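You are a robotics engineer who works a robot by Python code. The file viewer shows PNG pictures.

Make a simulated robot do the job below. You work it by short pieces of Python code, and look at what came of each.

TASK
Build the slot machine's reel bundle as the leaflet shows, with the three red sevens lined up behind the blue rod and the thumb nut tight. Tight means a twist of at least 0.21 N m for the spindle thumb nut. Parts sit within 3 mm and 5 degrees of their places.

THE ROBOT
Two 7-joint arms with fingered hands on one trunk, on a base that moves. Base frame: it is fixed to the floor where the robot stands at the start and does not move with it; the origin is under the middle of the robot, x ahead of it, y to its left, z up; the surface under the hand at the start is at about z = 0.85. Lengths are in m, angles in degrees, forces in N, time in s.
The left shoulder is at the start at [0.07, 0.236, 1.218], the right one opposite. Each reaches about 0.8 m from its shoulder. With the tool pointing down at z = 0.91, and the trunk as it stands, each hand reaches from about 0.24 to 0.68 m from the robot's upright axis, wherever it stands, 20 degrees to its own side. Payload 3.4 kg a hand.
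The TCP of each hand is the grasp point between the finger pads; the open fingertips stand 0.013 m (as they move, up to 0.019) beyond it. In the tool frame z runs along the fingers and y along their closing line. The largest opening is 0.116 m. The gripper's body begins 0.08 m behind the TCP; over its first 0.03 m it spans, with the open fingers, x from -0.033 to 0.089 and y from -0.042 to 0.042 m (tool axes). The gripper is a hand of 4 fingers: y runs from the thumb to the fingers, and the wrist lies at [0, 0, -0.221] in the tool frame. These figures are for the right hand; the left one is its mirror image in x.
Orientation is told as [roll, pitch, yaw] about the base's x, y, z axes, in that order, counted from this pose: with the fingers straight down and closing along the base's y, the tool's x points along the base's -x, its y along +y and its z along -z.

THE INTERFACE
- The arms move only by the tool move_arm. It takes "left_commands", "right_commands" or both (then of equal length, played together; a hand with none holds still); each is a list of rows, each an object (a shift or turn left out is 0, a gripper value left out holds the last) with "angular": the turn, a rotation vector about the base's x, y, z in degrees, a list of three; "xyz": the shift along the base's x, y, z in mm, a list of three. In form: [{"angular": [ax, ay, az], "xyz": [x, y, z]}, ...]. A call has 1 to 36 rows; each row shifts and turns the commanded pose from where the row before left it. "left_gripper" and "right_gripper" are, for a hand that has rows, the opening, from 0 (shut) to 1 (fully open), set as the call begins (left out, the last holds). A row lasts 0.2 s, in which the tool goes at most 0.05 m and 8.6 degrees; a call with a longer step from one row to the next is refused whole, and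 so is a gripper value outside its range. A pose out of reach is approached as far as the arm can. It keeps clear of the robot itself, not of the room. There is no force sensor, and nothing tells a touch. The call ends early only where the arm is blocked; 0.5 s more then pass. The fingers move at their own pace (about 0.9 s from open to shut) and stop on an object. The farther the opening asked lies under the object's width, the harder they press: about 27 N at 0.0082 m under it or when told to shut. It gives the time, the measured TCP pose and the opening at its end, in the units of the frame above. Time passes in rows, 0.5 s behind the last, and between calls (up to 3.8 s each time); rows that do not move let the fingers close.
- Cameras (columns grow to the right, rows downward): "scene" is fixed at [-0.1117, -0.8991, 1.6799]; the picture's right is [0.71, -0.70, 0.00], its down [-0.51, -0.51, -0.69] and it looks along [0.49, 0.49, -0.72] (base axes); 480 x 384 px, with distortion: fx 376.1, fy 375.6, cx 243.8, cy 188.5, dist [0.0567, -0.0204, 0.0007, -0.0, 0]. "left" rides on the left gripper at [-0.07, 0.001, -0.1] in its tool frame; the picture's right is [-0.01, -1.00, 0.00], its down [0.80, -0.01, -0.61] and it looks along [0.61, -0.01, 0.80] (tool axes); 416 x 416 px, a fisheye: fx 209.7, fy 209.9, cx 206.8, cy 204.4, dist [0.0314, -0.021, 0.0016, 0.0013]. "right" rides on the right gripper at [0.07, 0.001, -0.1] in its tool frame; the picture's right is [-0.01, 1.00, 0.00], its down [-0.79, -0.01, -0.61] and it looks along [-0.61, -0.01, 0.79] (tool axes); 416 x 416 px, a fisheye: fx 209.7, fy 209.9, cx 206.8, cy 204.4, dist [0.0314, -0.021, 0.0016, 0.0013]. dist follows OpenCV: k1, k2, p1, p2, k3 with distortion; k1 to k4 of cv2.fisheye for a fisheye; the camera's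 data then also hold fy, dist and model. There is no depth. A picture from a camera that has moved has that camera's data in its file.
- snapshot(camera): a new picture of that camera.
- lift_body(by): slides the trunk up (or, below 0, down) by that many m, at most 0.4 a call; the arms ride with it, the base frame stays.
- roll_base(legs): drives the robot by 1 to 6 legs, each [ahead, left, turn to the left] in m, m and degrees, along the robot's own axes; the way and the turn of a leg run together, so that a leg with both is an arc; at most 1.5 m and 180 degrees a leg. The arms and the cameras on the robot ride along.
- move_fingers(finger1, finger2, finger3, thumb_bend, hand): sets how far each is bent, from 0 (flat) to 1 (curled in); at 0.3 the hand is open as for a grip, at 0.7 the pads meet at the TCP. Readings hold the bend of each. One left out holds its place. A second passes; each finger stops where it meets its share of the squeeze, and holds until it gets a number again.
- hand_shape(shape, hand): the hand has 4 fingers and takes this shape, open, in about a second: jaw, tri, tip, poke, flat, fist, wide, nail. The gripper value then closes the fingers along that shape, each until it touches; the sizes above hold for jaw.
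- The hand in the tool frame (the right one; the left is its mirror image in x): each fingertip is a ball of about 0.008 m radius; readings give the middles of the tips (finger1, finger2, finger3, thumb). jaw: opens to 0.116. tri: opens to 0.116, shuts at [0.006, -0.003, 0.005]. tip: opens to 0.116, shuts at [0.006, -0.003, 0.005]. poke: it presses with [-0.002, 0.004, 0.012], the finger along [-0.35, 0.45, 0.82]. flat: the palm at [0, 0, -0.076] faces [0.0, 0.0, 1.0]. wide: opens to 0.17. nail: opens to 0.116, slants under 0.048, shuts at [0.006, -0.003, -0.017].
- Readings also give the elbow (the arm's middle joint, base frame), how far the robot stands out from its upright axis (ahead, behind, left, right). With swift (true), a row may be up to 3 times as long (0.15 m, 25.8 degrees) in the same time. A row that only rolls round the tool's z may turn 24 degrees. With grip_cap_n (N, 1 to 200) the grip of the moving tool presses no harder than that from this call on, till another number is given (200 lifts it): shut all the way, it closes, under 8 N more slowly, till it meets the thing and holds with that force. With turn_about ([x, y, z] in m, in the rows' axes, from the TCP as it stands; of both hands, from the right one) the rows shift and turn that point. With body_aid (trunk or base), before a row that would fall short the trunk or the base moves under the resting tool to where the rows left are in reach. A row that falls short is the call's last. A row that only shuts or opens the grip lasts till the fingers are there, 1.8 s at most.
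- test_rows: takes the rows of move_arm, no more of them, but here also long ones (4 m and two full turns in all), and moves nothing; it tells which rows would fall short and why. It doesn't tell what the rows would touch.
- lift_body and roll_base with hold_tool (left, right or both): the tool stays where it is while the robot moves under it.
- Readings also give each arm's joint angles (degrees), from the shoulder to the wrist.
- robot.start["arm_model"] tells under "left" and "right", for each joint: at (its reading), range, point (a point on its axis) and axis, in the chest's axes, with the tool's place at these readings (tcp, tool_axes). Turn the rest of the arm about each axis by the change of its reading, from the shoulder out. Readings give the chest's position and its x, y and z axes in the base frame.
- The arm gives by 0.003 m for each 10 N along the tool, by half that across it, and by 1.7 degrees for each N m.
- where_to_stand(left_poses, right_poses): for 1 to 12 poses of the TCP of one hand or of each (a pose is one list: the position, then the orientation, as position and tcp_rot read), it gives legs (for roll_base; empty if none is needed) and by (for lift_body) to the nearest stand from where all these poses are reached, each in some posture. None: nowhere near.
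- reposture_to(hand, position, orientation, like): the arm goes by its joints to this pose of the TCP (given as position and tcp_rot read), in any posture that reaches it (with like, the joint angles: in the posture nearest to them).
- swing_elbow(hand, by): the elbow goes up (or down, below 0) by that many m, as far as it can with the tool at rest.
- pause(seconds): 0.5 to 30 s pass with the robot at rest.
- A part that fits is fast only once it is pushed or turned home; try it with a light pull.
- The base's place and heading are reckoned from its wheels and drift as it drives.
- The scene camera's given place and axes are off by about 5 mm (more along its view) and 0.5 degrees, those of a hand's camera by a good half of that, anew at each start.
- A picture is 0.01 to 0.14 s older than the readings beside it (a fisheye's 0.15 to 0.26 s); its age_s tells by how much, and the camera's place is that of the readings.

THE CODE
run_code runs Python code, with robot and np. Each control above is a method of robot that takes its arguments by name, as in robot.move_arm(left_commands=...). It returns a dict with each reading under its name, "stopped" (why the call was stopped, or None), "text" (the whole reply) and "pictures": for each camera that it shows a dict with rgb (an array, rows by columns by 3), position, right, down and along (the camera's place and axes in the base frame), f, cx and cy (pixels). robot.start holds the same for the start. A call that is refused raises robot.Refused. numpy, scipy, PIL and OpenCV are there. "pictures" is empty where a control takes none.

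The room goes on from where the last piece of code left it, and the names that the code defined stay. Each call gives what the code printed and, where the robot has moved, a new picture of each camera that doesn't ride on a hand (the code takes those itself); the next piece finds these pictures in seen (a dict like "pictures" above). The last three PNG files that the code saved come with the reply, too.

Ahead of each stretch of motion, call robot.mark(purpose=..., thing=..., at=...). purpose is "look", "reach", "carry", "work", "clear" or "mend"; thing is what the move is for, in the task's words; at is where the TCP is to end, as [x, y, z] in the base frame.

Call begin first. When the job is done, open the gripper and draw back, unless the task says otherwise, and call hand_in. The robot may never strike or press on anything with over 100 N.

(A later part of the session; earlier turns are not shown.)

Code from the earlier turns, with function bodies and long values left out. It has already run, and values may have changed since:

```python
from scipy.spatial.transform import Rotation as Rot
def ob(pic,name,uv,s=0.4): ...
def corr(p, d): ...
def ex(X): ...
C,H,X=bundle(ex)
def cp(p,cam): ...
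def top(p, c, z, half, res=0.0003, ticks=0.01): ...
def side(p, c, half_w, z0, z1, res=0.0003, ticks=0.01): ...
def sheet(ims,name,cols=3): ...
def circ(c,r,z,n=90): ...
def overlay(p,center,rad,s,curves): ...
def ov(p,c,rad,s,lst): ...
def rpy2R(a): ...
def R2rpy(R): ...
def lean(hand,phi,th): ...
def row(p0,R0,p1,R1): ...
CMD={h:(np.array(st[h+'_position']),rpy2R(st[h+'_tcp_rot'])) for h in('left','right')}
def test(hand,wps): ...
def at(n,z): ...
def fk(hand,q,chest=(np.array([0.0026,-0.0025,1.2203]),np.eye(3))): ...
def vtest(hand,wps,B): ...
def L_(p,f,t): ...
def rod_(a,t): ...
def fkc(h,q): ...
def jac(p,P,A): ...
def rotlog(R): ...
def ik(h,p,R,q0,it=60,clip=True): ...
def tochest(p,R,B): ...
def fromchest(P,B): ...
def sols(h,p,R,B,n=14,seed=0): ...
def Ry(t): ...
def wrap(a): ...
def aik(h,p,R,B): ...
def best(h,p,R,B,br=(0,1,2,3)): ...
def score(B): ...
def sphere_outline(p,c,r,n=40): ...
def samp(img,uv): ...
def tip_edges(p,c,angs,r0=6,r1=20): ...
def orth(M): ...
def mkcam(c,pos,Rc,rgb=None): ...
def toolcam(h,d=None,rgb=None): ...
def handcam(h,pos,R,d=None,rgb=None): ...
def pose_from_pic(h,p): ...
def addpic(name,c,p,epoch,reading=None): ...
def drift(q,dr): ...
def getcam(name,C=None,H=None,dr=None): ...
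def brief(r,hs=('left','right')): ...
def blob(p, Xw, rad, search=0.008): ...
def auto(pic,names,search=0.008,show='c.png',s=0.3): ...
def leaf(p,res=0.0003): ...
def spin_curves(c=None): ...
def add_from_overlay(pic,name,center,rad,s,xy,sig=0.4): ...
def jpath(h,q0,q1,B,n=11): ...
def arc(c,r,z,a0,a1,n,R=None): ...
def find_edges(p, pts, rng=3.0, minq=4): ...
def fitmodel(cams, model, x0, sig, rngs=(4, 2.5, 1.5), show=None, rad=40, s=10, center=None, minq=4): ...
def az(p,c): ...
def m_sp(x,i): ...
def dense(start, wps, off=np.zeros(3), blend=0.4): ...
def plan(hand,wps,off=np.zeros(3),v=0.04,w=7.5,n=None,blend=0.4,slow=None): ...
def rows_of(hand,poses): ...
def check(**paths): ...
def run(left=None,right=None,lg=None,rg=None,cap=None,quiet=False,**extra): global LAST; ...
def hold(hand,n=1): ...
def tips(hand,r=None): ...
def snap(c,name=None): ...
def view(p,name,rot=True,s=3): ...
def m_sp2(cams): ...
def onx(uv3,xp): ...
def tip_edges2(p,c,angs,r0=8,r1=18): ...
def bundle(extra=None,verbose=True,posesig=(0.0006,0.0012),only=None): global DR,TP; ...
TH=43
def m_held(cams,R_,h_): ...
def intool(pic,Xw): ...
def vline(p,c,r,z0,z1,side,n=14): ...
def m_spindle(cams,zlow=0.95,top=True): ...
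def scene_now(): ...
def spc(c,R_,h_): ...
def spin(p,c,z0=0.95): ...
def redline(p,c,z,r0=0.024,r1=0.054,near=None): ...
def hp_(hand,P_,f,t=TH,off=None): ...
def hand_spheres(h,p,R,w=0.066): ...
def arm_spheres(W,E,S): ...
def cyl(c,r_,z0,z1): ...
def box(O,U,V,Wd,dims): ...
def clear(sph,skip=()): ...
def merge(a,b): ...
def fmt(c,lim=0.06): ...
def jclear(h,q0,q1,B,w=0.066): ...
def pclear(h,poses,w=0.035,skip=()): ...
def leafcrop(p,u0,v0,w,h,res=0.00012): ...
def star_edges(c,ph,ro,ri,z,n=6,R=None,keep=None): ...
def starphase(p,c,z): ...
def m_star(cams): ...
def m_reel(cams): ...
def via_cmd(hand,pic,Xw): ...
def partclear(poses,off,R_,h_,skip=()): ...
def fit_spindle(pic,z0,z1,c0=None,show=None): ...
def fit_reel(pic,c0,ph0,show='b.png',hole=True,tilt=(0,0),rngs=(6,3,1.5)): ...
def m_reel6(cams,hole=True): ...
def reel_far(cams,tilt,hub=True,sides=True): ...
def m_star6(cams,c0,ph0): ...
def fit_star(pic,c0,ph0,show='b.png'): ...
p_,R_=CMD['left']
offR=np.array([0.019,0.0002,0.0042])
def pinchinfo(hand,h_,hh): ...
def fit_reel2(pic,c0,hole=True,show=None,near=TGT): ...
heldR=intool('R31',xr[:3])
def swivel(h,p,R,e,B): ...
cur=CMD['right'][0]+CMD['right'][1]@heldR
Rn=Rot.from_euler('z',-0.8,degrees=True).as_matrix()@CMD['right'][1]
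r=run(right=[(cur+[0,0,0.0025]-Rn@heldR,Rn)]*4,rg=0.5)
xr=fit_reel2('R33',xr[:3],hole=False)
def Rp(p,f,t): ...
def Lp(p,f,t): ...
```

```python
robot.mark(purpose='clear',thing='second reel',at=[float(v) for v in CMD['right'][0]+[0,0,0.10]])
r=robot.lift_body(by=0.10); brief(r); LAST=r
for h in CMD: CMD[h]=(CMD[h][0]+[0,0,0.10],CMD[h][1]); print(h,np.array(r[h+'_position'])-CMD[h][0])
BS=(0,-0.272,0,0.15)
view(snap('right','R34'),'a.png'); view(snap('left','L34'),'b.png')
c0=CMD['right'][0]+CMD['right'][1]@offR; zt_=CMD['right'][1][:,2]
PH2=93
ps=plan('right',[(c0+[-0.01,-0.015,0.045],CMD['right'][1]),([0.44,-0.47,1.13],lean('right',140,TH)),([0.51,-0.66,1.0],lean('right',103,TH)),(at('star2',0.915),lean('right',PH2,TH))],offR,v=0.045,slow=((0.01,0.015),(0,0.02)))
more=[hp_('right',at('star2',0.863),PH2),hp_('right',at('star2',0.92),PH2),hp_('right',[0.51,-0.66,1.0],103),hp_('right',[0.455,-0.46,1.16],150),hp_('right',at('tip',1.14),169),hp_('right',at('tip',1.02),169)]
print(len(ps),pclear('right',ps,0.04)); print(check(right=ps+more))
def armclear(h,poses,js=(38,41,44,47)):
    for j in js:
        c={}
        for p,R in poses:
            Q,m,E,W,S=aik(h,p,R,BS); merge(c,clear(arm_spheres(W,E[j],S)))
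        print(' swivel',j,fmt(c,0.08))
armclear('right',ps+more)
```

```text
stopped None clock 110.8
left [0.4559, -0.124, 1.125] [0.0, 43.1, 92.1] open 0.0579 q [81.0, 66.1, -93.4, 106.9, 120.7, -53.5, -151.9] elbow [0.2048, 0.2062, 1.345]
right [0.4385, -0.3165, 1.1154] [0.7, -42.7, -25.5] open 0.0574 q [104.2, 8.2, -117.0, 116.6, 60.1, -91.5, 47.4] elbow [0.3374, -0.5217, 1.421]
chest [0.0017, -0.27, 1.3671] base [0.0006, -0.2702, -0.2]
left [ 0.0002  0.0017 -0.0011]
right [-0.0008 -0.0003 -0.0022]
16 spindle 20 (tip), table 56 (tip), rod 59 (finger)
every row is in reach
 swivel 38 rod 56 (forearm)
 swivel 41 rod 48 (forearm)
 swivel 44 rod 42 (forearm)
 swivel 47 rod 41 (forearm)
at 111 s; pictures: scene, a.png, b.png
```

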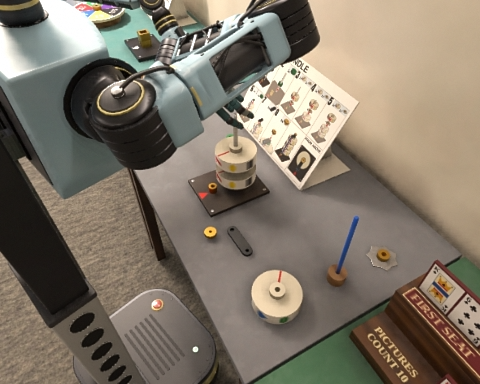

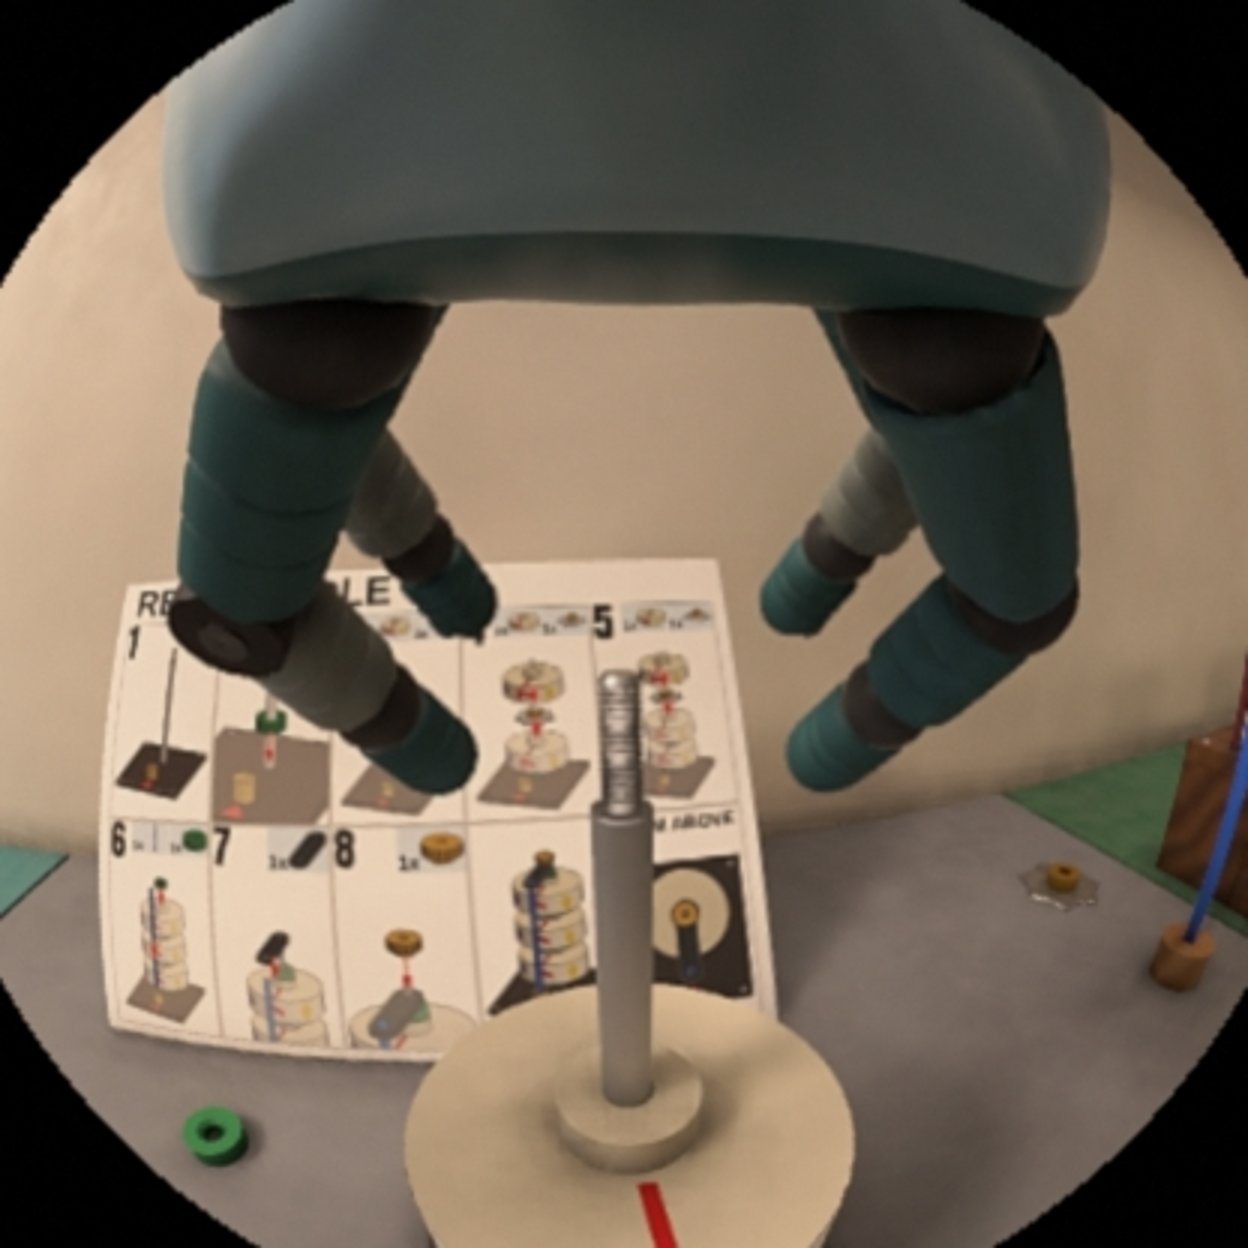

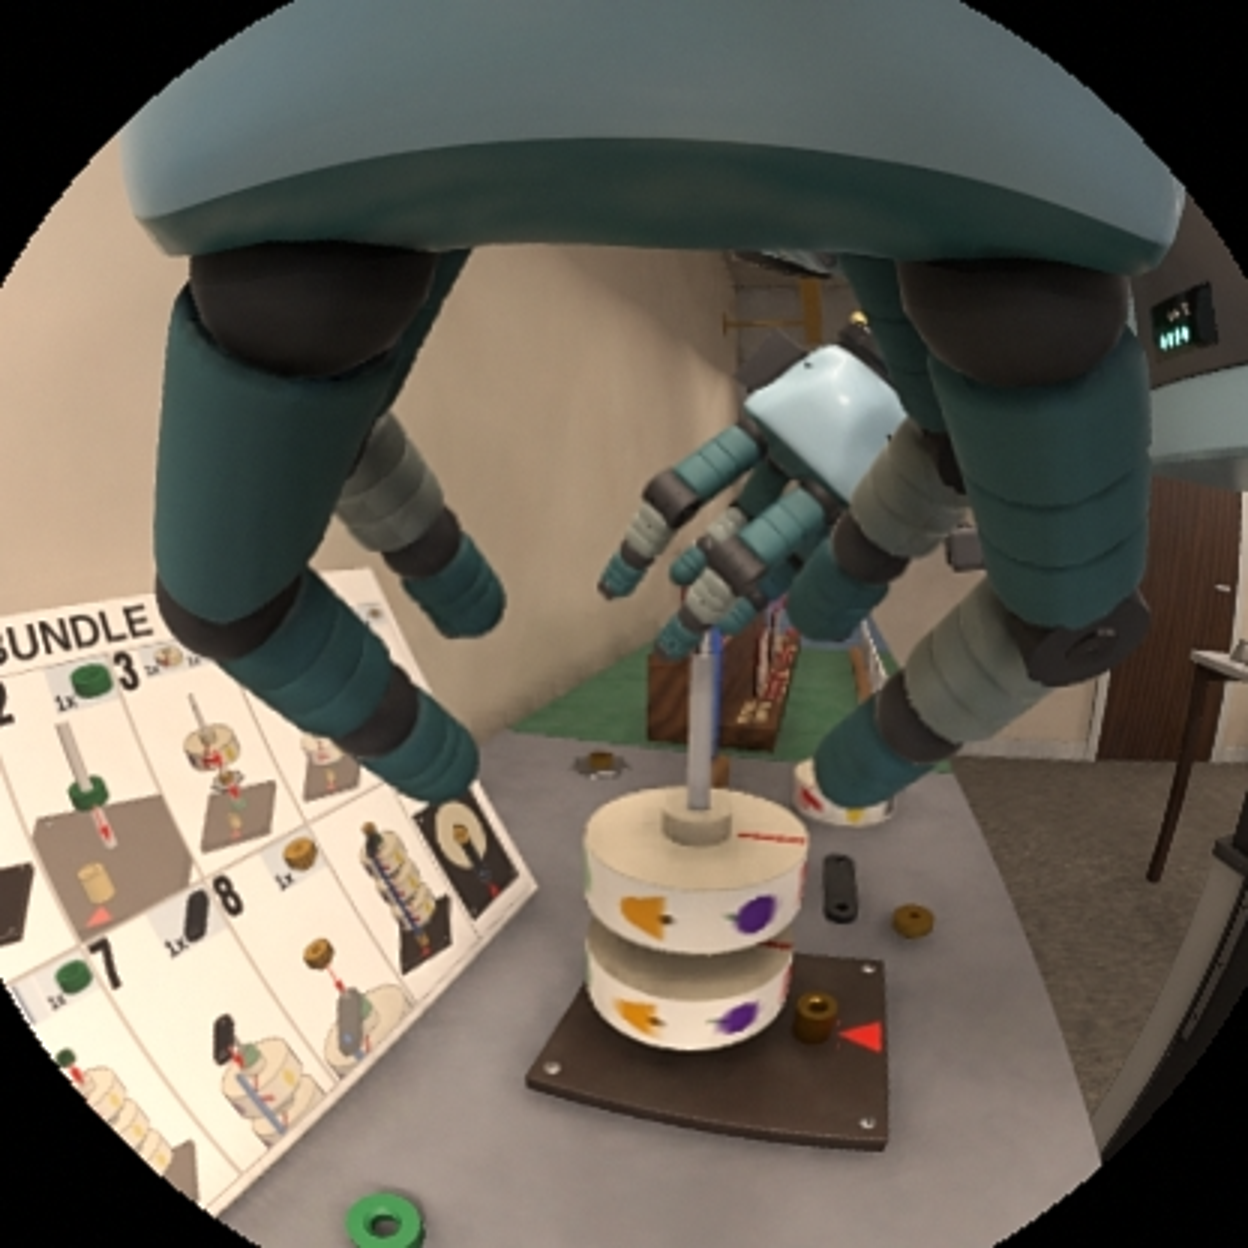

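```python
robot.mark(purpose='reach',thing='third star wheel',at=[float(v) for v in more[0][0]])
r=run(right=ps,rg=0.42); print(r['right_elbow'],swivel('right',*CMD['right'],r['right_elbow'],BS),tips('right'))
view(snap('right','R35'),'a.png'); xs=fit_star('R35',X['star2'],23.8)
cS=via_cmd('right','R35',xs[:3]); print(cS,X['star2'])
```

```text
right rows 16 err mm [-1.2 -0.6 -1.1] deg [0.1 0.2 0.1] open 0.0483 q [74.4, 40.8, -121.1, 60.5, 56.5, -69.4, 39.9] chest z 1.3662
[0.2778, -0.6659, 1.2919] (np.int64(40), np.float64(0.004677532450933374)) [[ 0.0182  0.0315  0.0034]
 [-0.0194  0.0324  0.0047]
 [-0.019  -0.0328  0.0032]
 [ 0.0186 -0.0321  0.0053]]
star [ 0.5198 -0.757   0.8653] tilt deg [-0.1 -0.5] phase 22.7 sd [0.     0.0001 0.0001] tool [0.0545 0.0033 0.0385]
[ 0.5206 -0.7569  0.8657] [ 0.5177 -0.7596  0.8644]
at 115 s; pictures: scene, a.png, b.png
```

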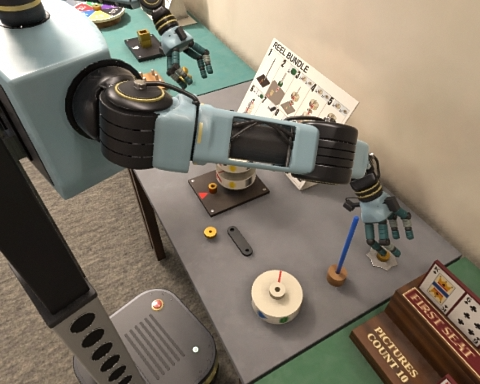

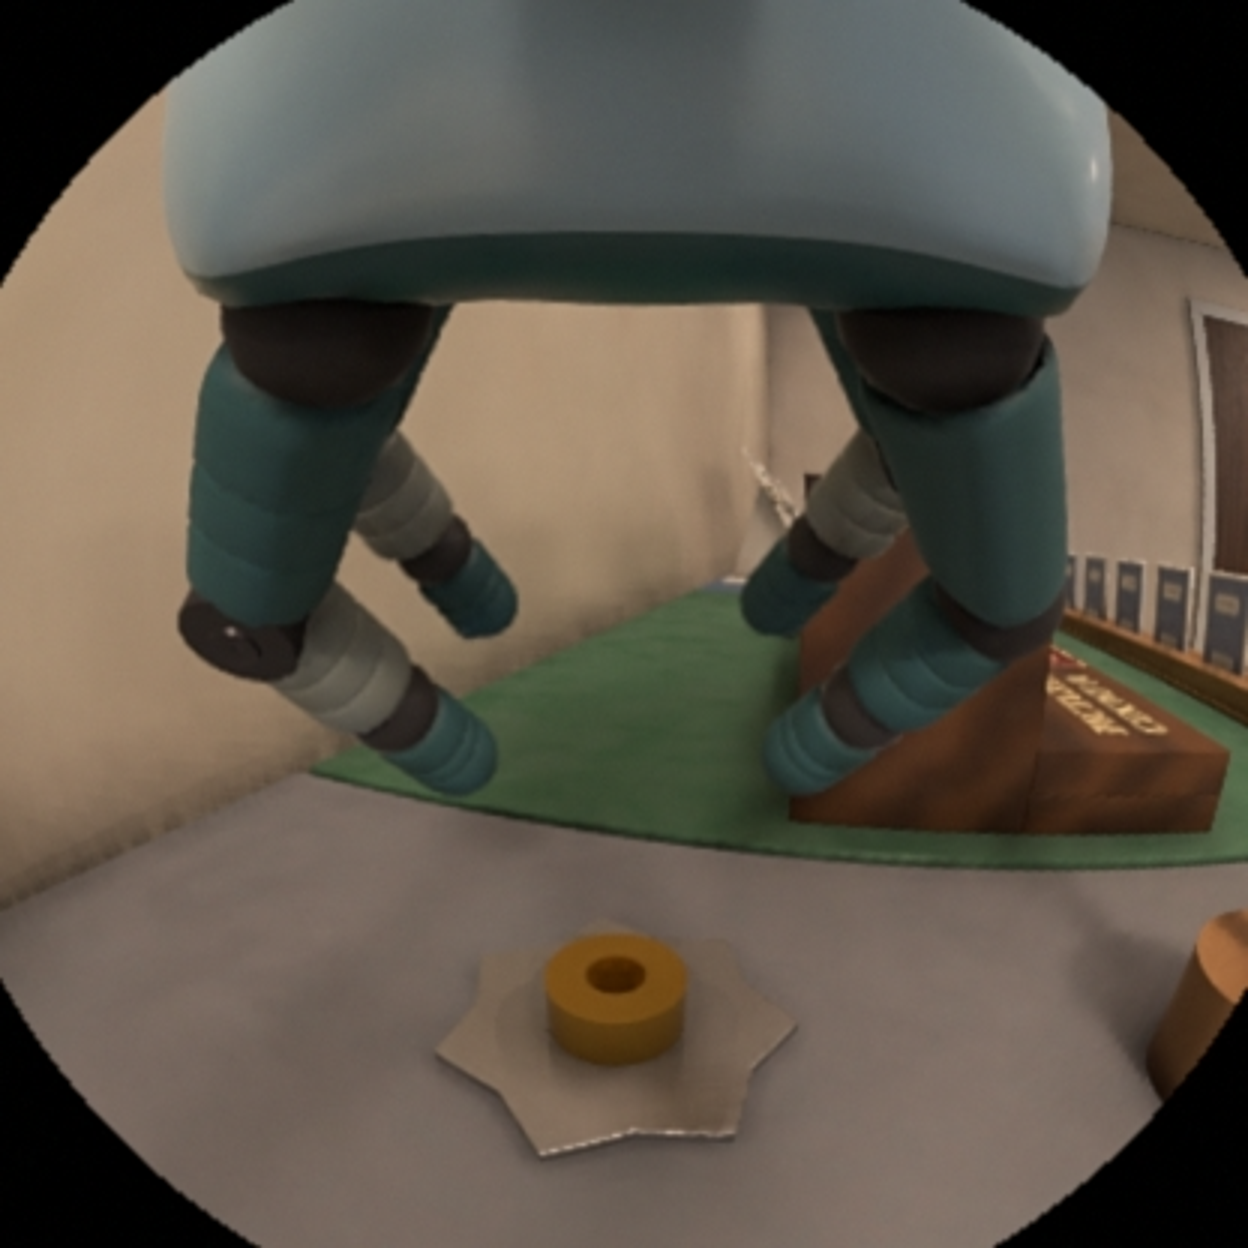

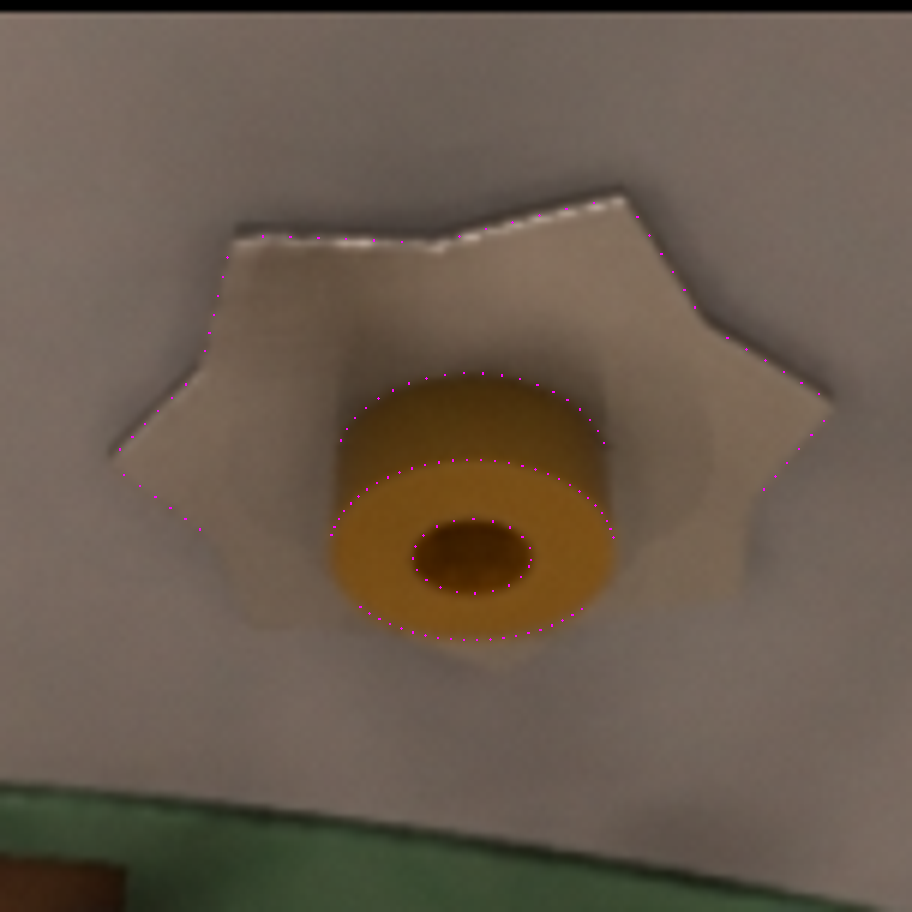

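```python
pr=snap('right'); pl=snap('left'); ps=snap('scene')
view(pr,'a.png'); view(pl,'b.png'); view(ps,'c.png',rot=False,s=2)
```

```text
at 115 s; pictures: a.png, b.png, c.png
```

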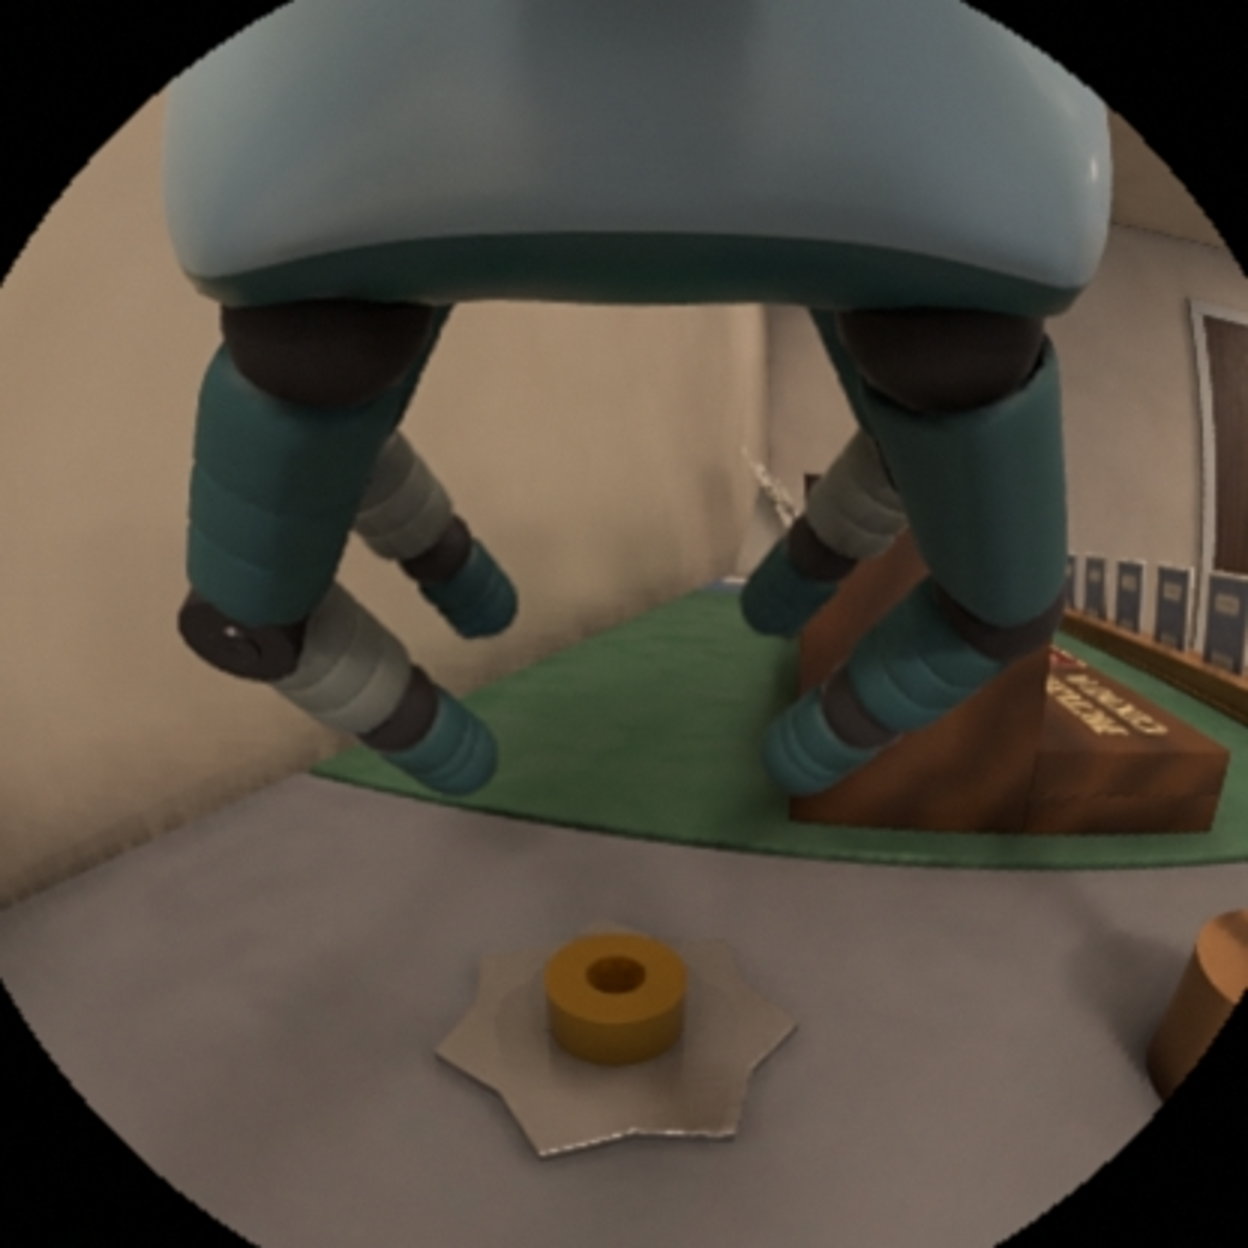

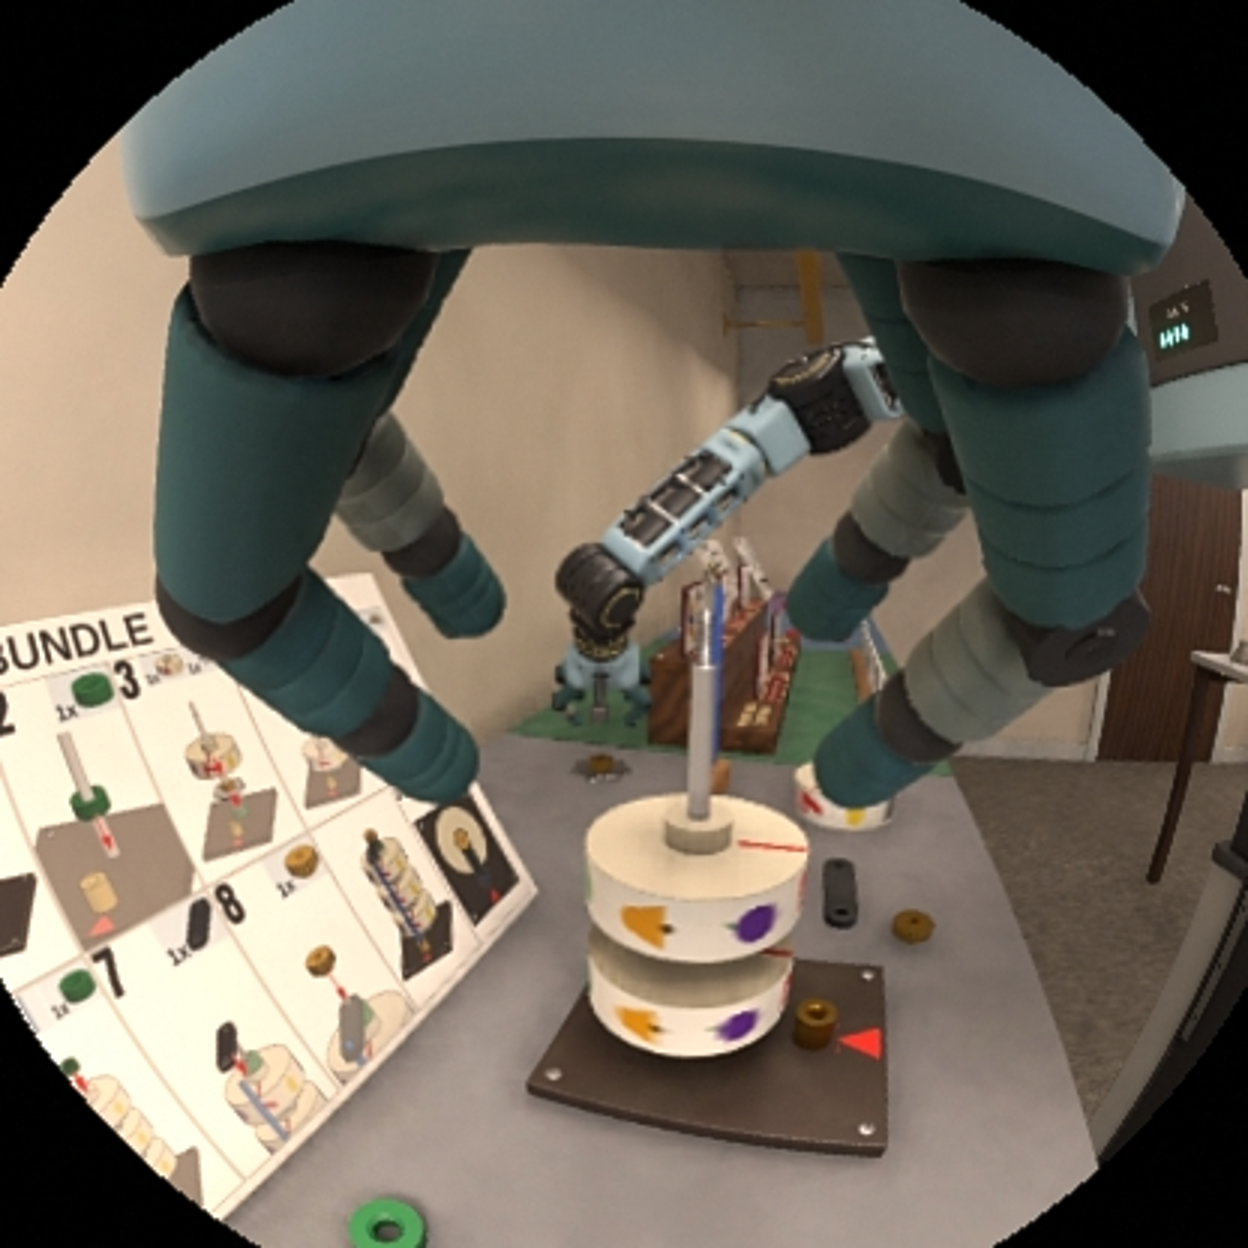

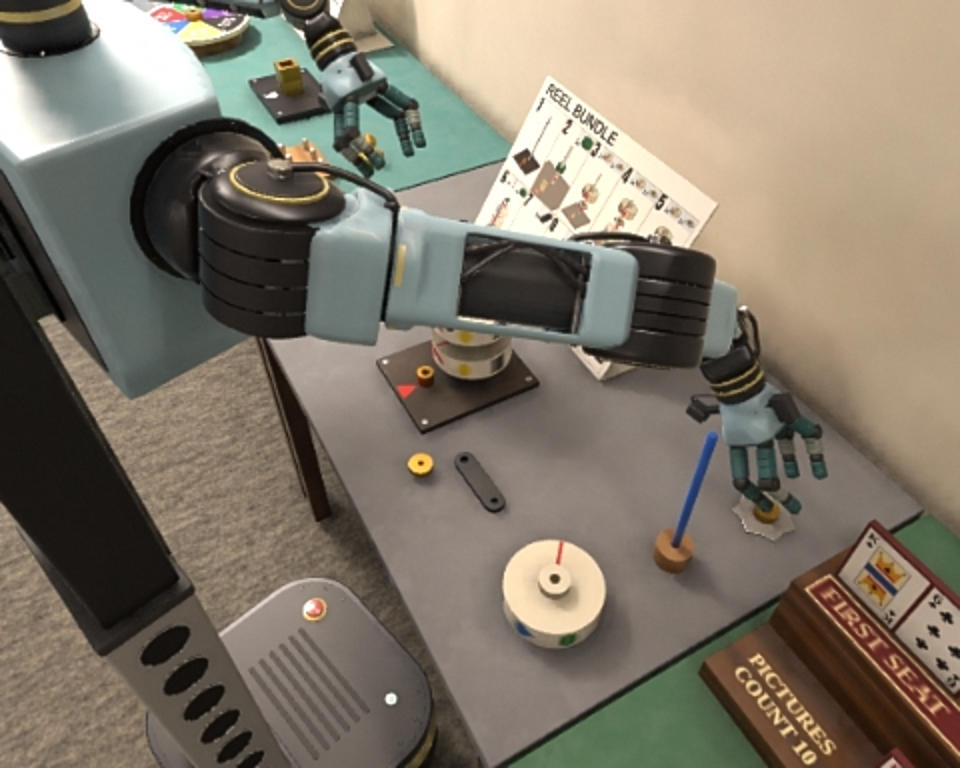

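```python
import linecache
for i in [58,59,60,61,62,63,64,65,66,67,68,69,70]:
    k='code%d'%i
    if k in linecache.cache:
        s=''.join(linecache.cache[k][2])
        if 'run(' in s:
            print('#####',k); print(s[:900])
print(tips('right'))
```

```text
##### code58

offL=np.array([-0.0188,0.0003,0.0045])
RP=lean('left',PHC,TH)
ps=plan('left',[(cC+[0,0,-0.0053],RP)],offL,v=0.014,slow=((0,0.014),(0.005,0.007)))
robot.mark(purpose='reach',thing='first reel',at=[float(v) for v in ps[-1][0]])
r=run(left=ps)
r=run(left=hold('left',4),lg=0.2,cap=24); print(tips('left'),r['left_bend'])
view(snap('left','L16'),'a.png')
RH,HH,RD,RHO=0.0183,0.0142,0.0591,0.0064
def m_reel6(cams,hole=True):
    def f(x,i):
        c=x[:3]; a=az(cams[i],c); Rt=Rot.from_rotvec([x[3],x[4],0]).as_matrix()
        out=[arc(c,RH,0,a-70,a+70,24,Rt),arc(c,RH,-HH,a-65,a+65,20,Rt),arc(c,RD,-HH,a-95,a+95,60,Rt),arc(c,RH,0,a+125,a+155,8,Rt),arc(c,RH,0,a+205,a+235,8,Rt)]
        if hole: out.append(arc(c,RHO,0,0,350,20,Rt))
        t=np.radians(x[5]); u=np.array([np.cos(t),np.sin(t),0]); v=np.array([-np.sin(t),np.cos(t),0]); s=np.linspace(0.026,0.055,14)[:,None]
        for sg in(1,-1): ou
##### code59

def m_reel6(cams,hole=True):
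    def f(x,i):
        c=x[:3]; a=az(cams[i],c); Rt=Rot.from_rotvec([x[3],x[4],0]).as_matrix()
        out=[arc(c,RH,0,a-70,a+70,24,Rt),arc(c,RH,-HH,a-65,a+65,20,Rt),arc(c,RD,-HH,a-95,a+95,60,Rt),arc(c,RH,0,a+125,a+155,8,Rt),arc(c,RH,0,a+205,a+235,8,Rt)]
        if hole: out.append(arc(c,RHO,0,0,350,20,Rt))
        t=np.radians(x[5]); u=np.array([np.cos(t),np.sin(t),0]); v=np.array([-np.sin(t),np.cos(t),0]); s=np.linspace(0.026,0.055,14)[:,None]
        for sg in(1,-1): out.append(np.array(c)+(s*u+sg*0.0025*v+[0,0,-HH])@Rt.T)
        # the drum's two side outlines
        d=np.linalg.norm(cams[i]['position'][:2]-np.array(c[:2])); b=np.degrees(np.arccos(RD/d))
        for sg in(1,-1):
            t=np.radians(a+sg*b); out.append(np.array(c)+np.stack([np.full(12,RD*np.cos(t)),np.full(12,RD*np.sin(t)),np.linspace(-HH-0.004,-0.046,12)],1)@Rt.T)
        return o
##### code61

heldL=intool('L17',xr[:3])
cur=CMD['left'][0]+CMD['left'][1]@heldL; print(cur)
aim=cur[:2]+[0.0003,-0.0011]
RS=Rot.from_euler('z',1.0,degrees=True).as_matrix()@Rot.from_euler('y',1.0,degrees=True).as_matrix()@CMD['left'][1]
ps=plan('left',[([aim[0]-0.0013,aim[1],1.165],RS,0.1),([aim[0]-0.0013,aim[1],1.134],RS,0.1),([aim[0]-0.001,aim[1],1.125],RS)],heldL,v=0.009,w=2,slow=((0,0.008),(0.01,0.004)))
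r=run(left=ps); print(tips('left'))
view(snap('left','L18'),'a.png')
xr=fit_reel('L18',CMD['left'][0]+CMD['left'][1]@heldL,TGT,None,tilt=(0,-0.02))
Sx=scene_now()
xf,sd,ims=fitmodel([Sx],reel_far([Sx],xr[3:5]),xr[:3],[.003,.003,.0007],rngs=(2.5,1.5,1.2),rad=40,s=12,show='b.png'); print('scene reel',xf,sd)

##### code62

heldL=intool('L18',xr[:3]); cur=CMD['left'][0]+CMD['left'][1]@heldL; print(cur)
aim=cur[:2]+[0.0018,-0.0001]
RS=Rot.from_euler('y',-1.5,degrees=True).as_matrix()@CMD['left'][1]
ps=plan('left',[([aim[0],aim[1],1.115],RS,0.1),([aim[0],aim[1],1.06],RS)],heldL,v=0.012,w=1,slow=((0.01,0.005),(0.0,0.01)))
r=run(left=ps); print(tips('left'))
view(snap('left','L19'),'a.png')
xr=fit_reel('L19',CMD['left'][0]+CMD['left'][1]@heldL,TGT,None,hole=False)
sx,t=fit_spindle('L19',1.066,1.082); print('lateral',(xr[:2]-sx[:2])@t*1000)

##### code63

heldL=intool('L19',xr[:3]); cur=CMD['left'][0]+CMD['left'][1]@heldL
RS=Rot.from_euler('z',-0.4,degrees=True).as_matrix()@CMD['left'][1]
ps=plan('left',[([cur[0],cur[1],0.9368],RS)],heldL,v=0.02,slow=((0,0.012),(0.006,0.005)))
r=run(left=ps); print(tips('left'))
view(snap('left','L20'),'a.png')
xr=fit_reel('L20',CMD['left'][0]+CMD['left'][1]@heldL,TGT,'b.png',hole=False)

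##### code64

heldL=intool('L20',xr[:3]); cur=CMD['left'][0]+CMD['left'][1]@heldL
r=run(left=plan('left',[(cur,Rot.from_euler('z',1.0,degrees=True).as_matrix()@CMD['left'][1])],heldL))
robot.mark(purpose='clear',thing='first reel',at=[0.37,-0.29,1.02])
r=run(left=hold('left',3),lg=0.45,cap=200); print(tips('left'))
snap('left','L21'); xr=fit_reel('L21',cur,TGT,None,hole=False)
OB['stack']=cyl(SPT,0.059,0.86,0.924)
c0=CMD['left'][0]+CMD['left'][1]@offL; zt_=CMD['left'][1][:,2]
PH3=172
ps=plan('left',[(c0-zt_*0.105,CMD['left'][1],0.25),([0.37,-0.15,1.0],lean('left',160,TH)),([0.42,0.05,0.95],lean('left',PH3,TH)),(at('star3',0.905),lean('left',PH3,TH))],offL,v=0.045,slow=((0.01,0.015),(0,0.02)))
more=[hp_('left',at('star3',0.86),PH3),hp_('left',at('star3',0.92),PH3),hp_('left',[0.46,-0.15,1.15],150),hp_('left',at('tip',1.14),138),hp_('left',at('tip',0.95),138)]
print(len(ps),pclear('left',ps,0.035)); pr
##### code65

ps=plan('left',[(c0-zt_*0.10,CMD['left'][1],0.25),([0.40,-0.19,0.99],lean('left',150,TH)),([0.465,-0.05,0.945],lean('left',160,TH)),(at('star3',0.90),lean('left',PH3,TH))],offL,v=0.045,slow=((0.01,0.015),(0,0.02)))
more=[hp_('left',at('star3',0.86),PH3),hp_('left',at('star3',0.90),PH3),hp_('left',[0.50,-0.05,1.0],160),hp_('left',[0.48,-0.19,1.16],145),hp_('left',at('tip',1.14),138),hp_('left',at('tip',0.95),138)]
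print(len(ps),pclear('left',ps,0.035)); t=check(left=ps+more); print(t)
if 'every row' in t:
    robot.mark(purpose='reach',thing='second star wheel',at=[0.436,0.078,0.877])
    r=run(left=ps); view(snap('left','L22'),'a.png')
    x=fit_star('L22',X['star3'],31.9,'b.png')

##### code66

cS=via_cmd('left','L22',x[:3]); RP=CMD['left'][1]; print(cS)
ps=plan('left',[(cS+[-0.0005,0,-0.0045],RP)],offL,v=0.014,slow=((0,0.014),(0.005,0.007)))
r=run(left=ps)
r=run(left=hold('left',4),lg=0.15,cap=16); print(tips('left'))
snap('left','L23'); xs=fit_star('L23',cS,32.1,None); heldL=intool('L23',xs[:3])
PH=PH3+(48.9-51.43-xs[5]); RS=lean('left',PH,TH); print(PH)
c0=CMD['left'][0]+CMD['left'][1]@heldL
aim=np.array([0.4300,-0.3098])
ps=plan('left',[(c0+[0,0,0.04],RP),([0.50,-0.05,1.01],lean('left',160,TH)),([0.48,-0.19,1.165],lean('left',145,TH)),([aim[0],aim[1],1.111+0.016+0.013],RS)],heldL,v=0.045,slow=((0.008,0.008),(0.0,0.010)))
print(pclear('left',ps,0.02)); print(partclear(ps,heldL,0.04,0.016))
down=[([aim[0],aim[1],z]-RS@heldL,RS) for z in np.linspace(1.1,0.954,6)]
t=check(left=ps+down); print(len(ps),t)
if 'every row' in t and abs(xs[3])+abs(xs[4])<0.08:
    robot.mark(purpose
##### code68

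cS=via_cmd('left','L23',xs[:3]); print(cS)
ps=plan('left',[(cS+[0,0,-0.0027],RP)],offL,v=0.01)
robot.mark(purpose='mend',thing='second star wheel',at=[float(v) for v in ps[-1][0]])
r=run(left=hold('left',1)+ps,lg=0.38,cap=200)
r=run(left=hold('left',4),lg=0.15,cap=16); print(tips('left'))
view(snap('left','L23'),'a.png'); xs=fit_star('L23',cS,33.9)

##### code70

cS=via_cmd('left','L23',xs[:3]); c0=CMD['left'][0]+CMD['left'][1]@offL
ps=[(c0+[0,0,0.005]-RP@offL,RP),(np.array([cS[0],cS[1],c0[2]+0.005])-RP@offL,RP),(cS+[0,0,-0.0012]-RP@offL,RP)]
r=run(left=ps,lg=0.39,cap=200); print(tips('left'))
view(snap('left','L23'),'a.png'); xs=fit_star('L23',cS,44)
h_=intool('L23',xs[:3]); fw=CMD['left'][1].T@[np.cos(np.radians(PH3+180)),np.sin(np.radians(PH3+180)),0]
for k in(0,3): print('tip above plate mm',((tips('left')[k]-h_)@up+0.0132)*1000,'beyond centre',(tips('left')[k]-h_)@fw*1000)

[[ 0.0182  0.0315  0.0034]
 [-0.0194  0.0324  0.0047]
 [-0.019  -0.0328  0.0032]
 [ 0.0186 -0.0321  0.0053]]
at 115 s; pictures: none, as the robot has not moved
```

```python
RP=CMD['right'][1]
ps=plan('right',[(cS+[0,0,-0.0012],RP)],offR,v=0.014,slow=((0,0.014),(0.005,0.007)))
print(pclear('right',ps,0.032))
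r=run(right=ps); print(tips('right'))
view(snap('right','R36'),'a.png'); xs=fit_star('R36',cS,22.7)
pinchinfo('right',intool('R36',xs[:3]),0.0132)
```

```text
table 6 (tip), holder 51 (finger)
right rows 6 err mm [ 1.5  0.  -0.5] deg [0.1 0.2 0.1] open 0.0483 q [64.6, 31.2, -118.6, 42.2, 58.3, -63.0, 36.7] chest z 1.3662
[[ 0.0182  0.0315  0.0034]
 [-0.0194  0.0324  0.0047]
 [-0.019  -0.0328  0.0032]
 [ 0.0186 -0.0321  0.0053]]
star [ 0.5192 -0.7563  0.8638] tilt deg [-0.2 -0.1] phase 22.6 sd [0.     0.0002 0.0001] tool [ 0.0194 -0.0017  0.0042]
tip above mm 14.6 beyond centre 0.3 side 33.2
tip above mm 13.0 beyond centre 1.3 side -30.4
at 117 s; pictures: scene, a.png, b.png
```

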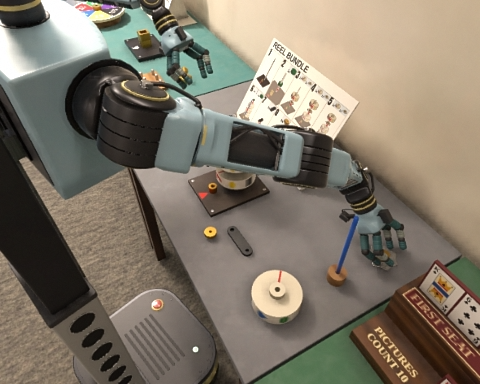

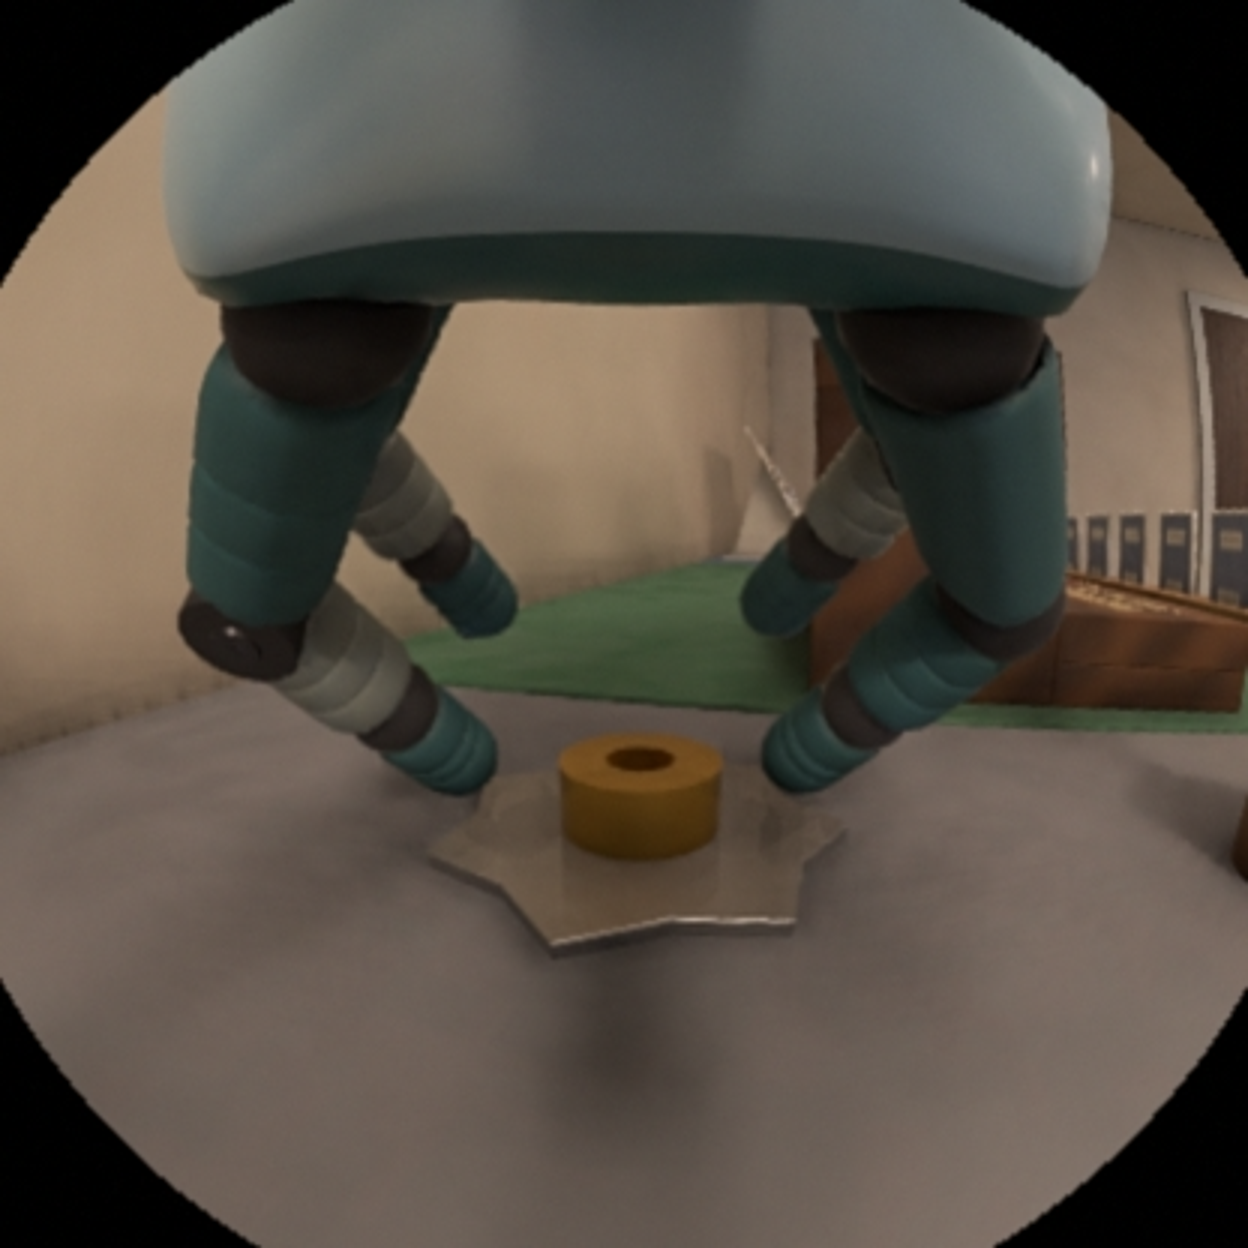

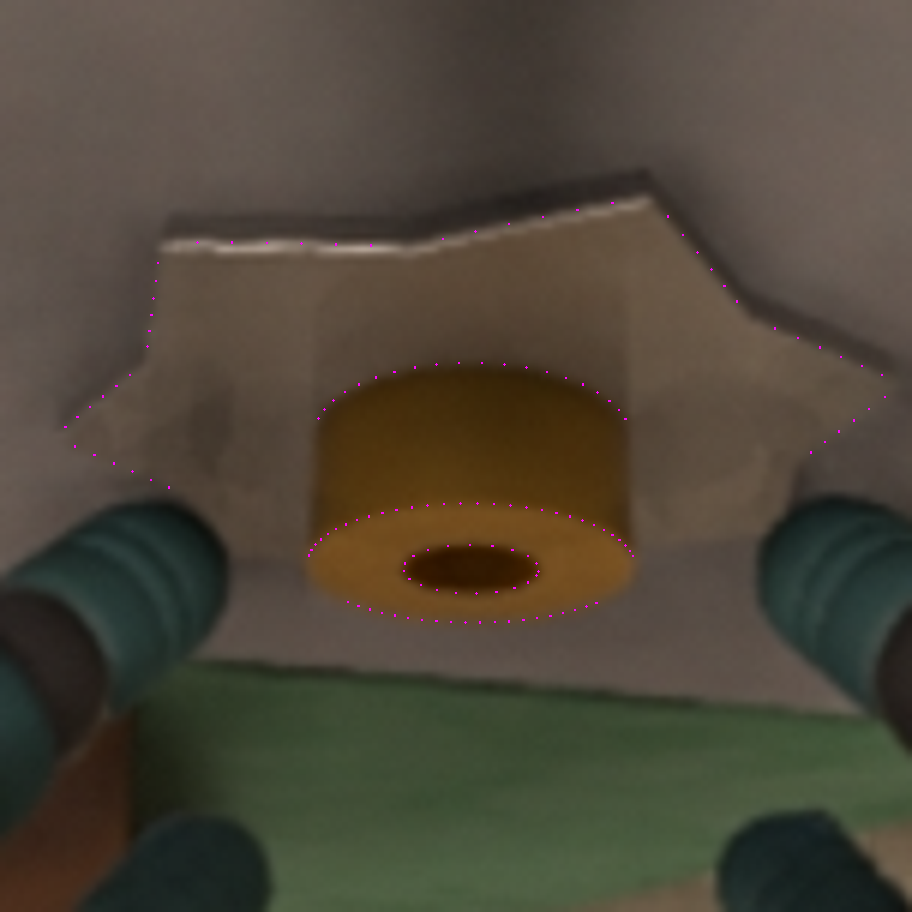

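```python
p_,R_c=CMD['right']
r=run(right=[(p_+[-0.0014,0.0004,-0.0024],R_c)]*5,rg=0.15,cap=16); print(tips('right'))
view(snap('right','R37'),'a.png'); xs=fit_star('R37',xs[:3],22.6)
heldR=intool('R37',xs[:3]); pinchinfo('right',heldR,0.0132)
```

```text
right rows 5 err mm [ 0.8 -0.3 -0.3] deg [ 0.1 -0.1  0.1] open 0.0243 q [64.2, 31.0, -118.6, 41.8, 58.1, -62.6, 36.8] chest z 1.3671
[[ 0.0192  0.0186  0.0041]
 [-0.0192  0.0061 -0.0007]
 [-0.0192 -0.0059 -0.0014]
 [ 0.0175 -0.0198  0.0038]]
star [ 0.5186 -0.7565  0.8655] tilt deg [-0.1 -0.4] phase 21.7 sd [0.     0.0002 0.0001] tool [ 0.0164 -0.0005  0.0013]
tip above mm 9.2 beyond centre -0.1 side 19.1
tip above mm 10.6 beyond centre 0.9 side -19.3
at 118 s; pictures: scene, a.png, b.png
```

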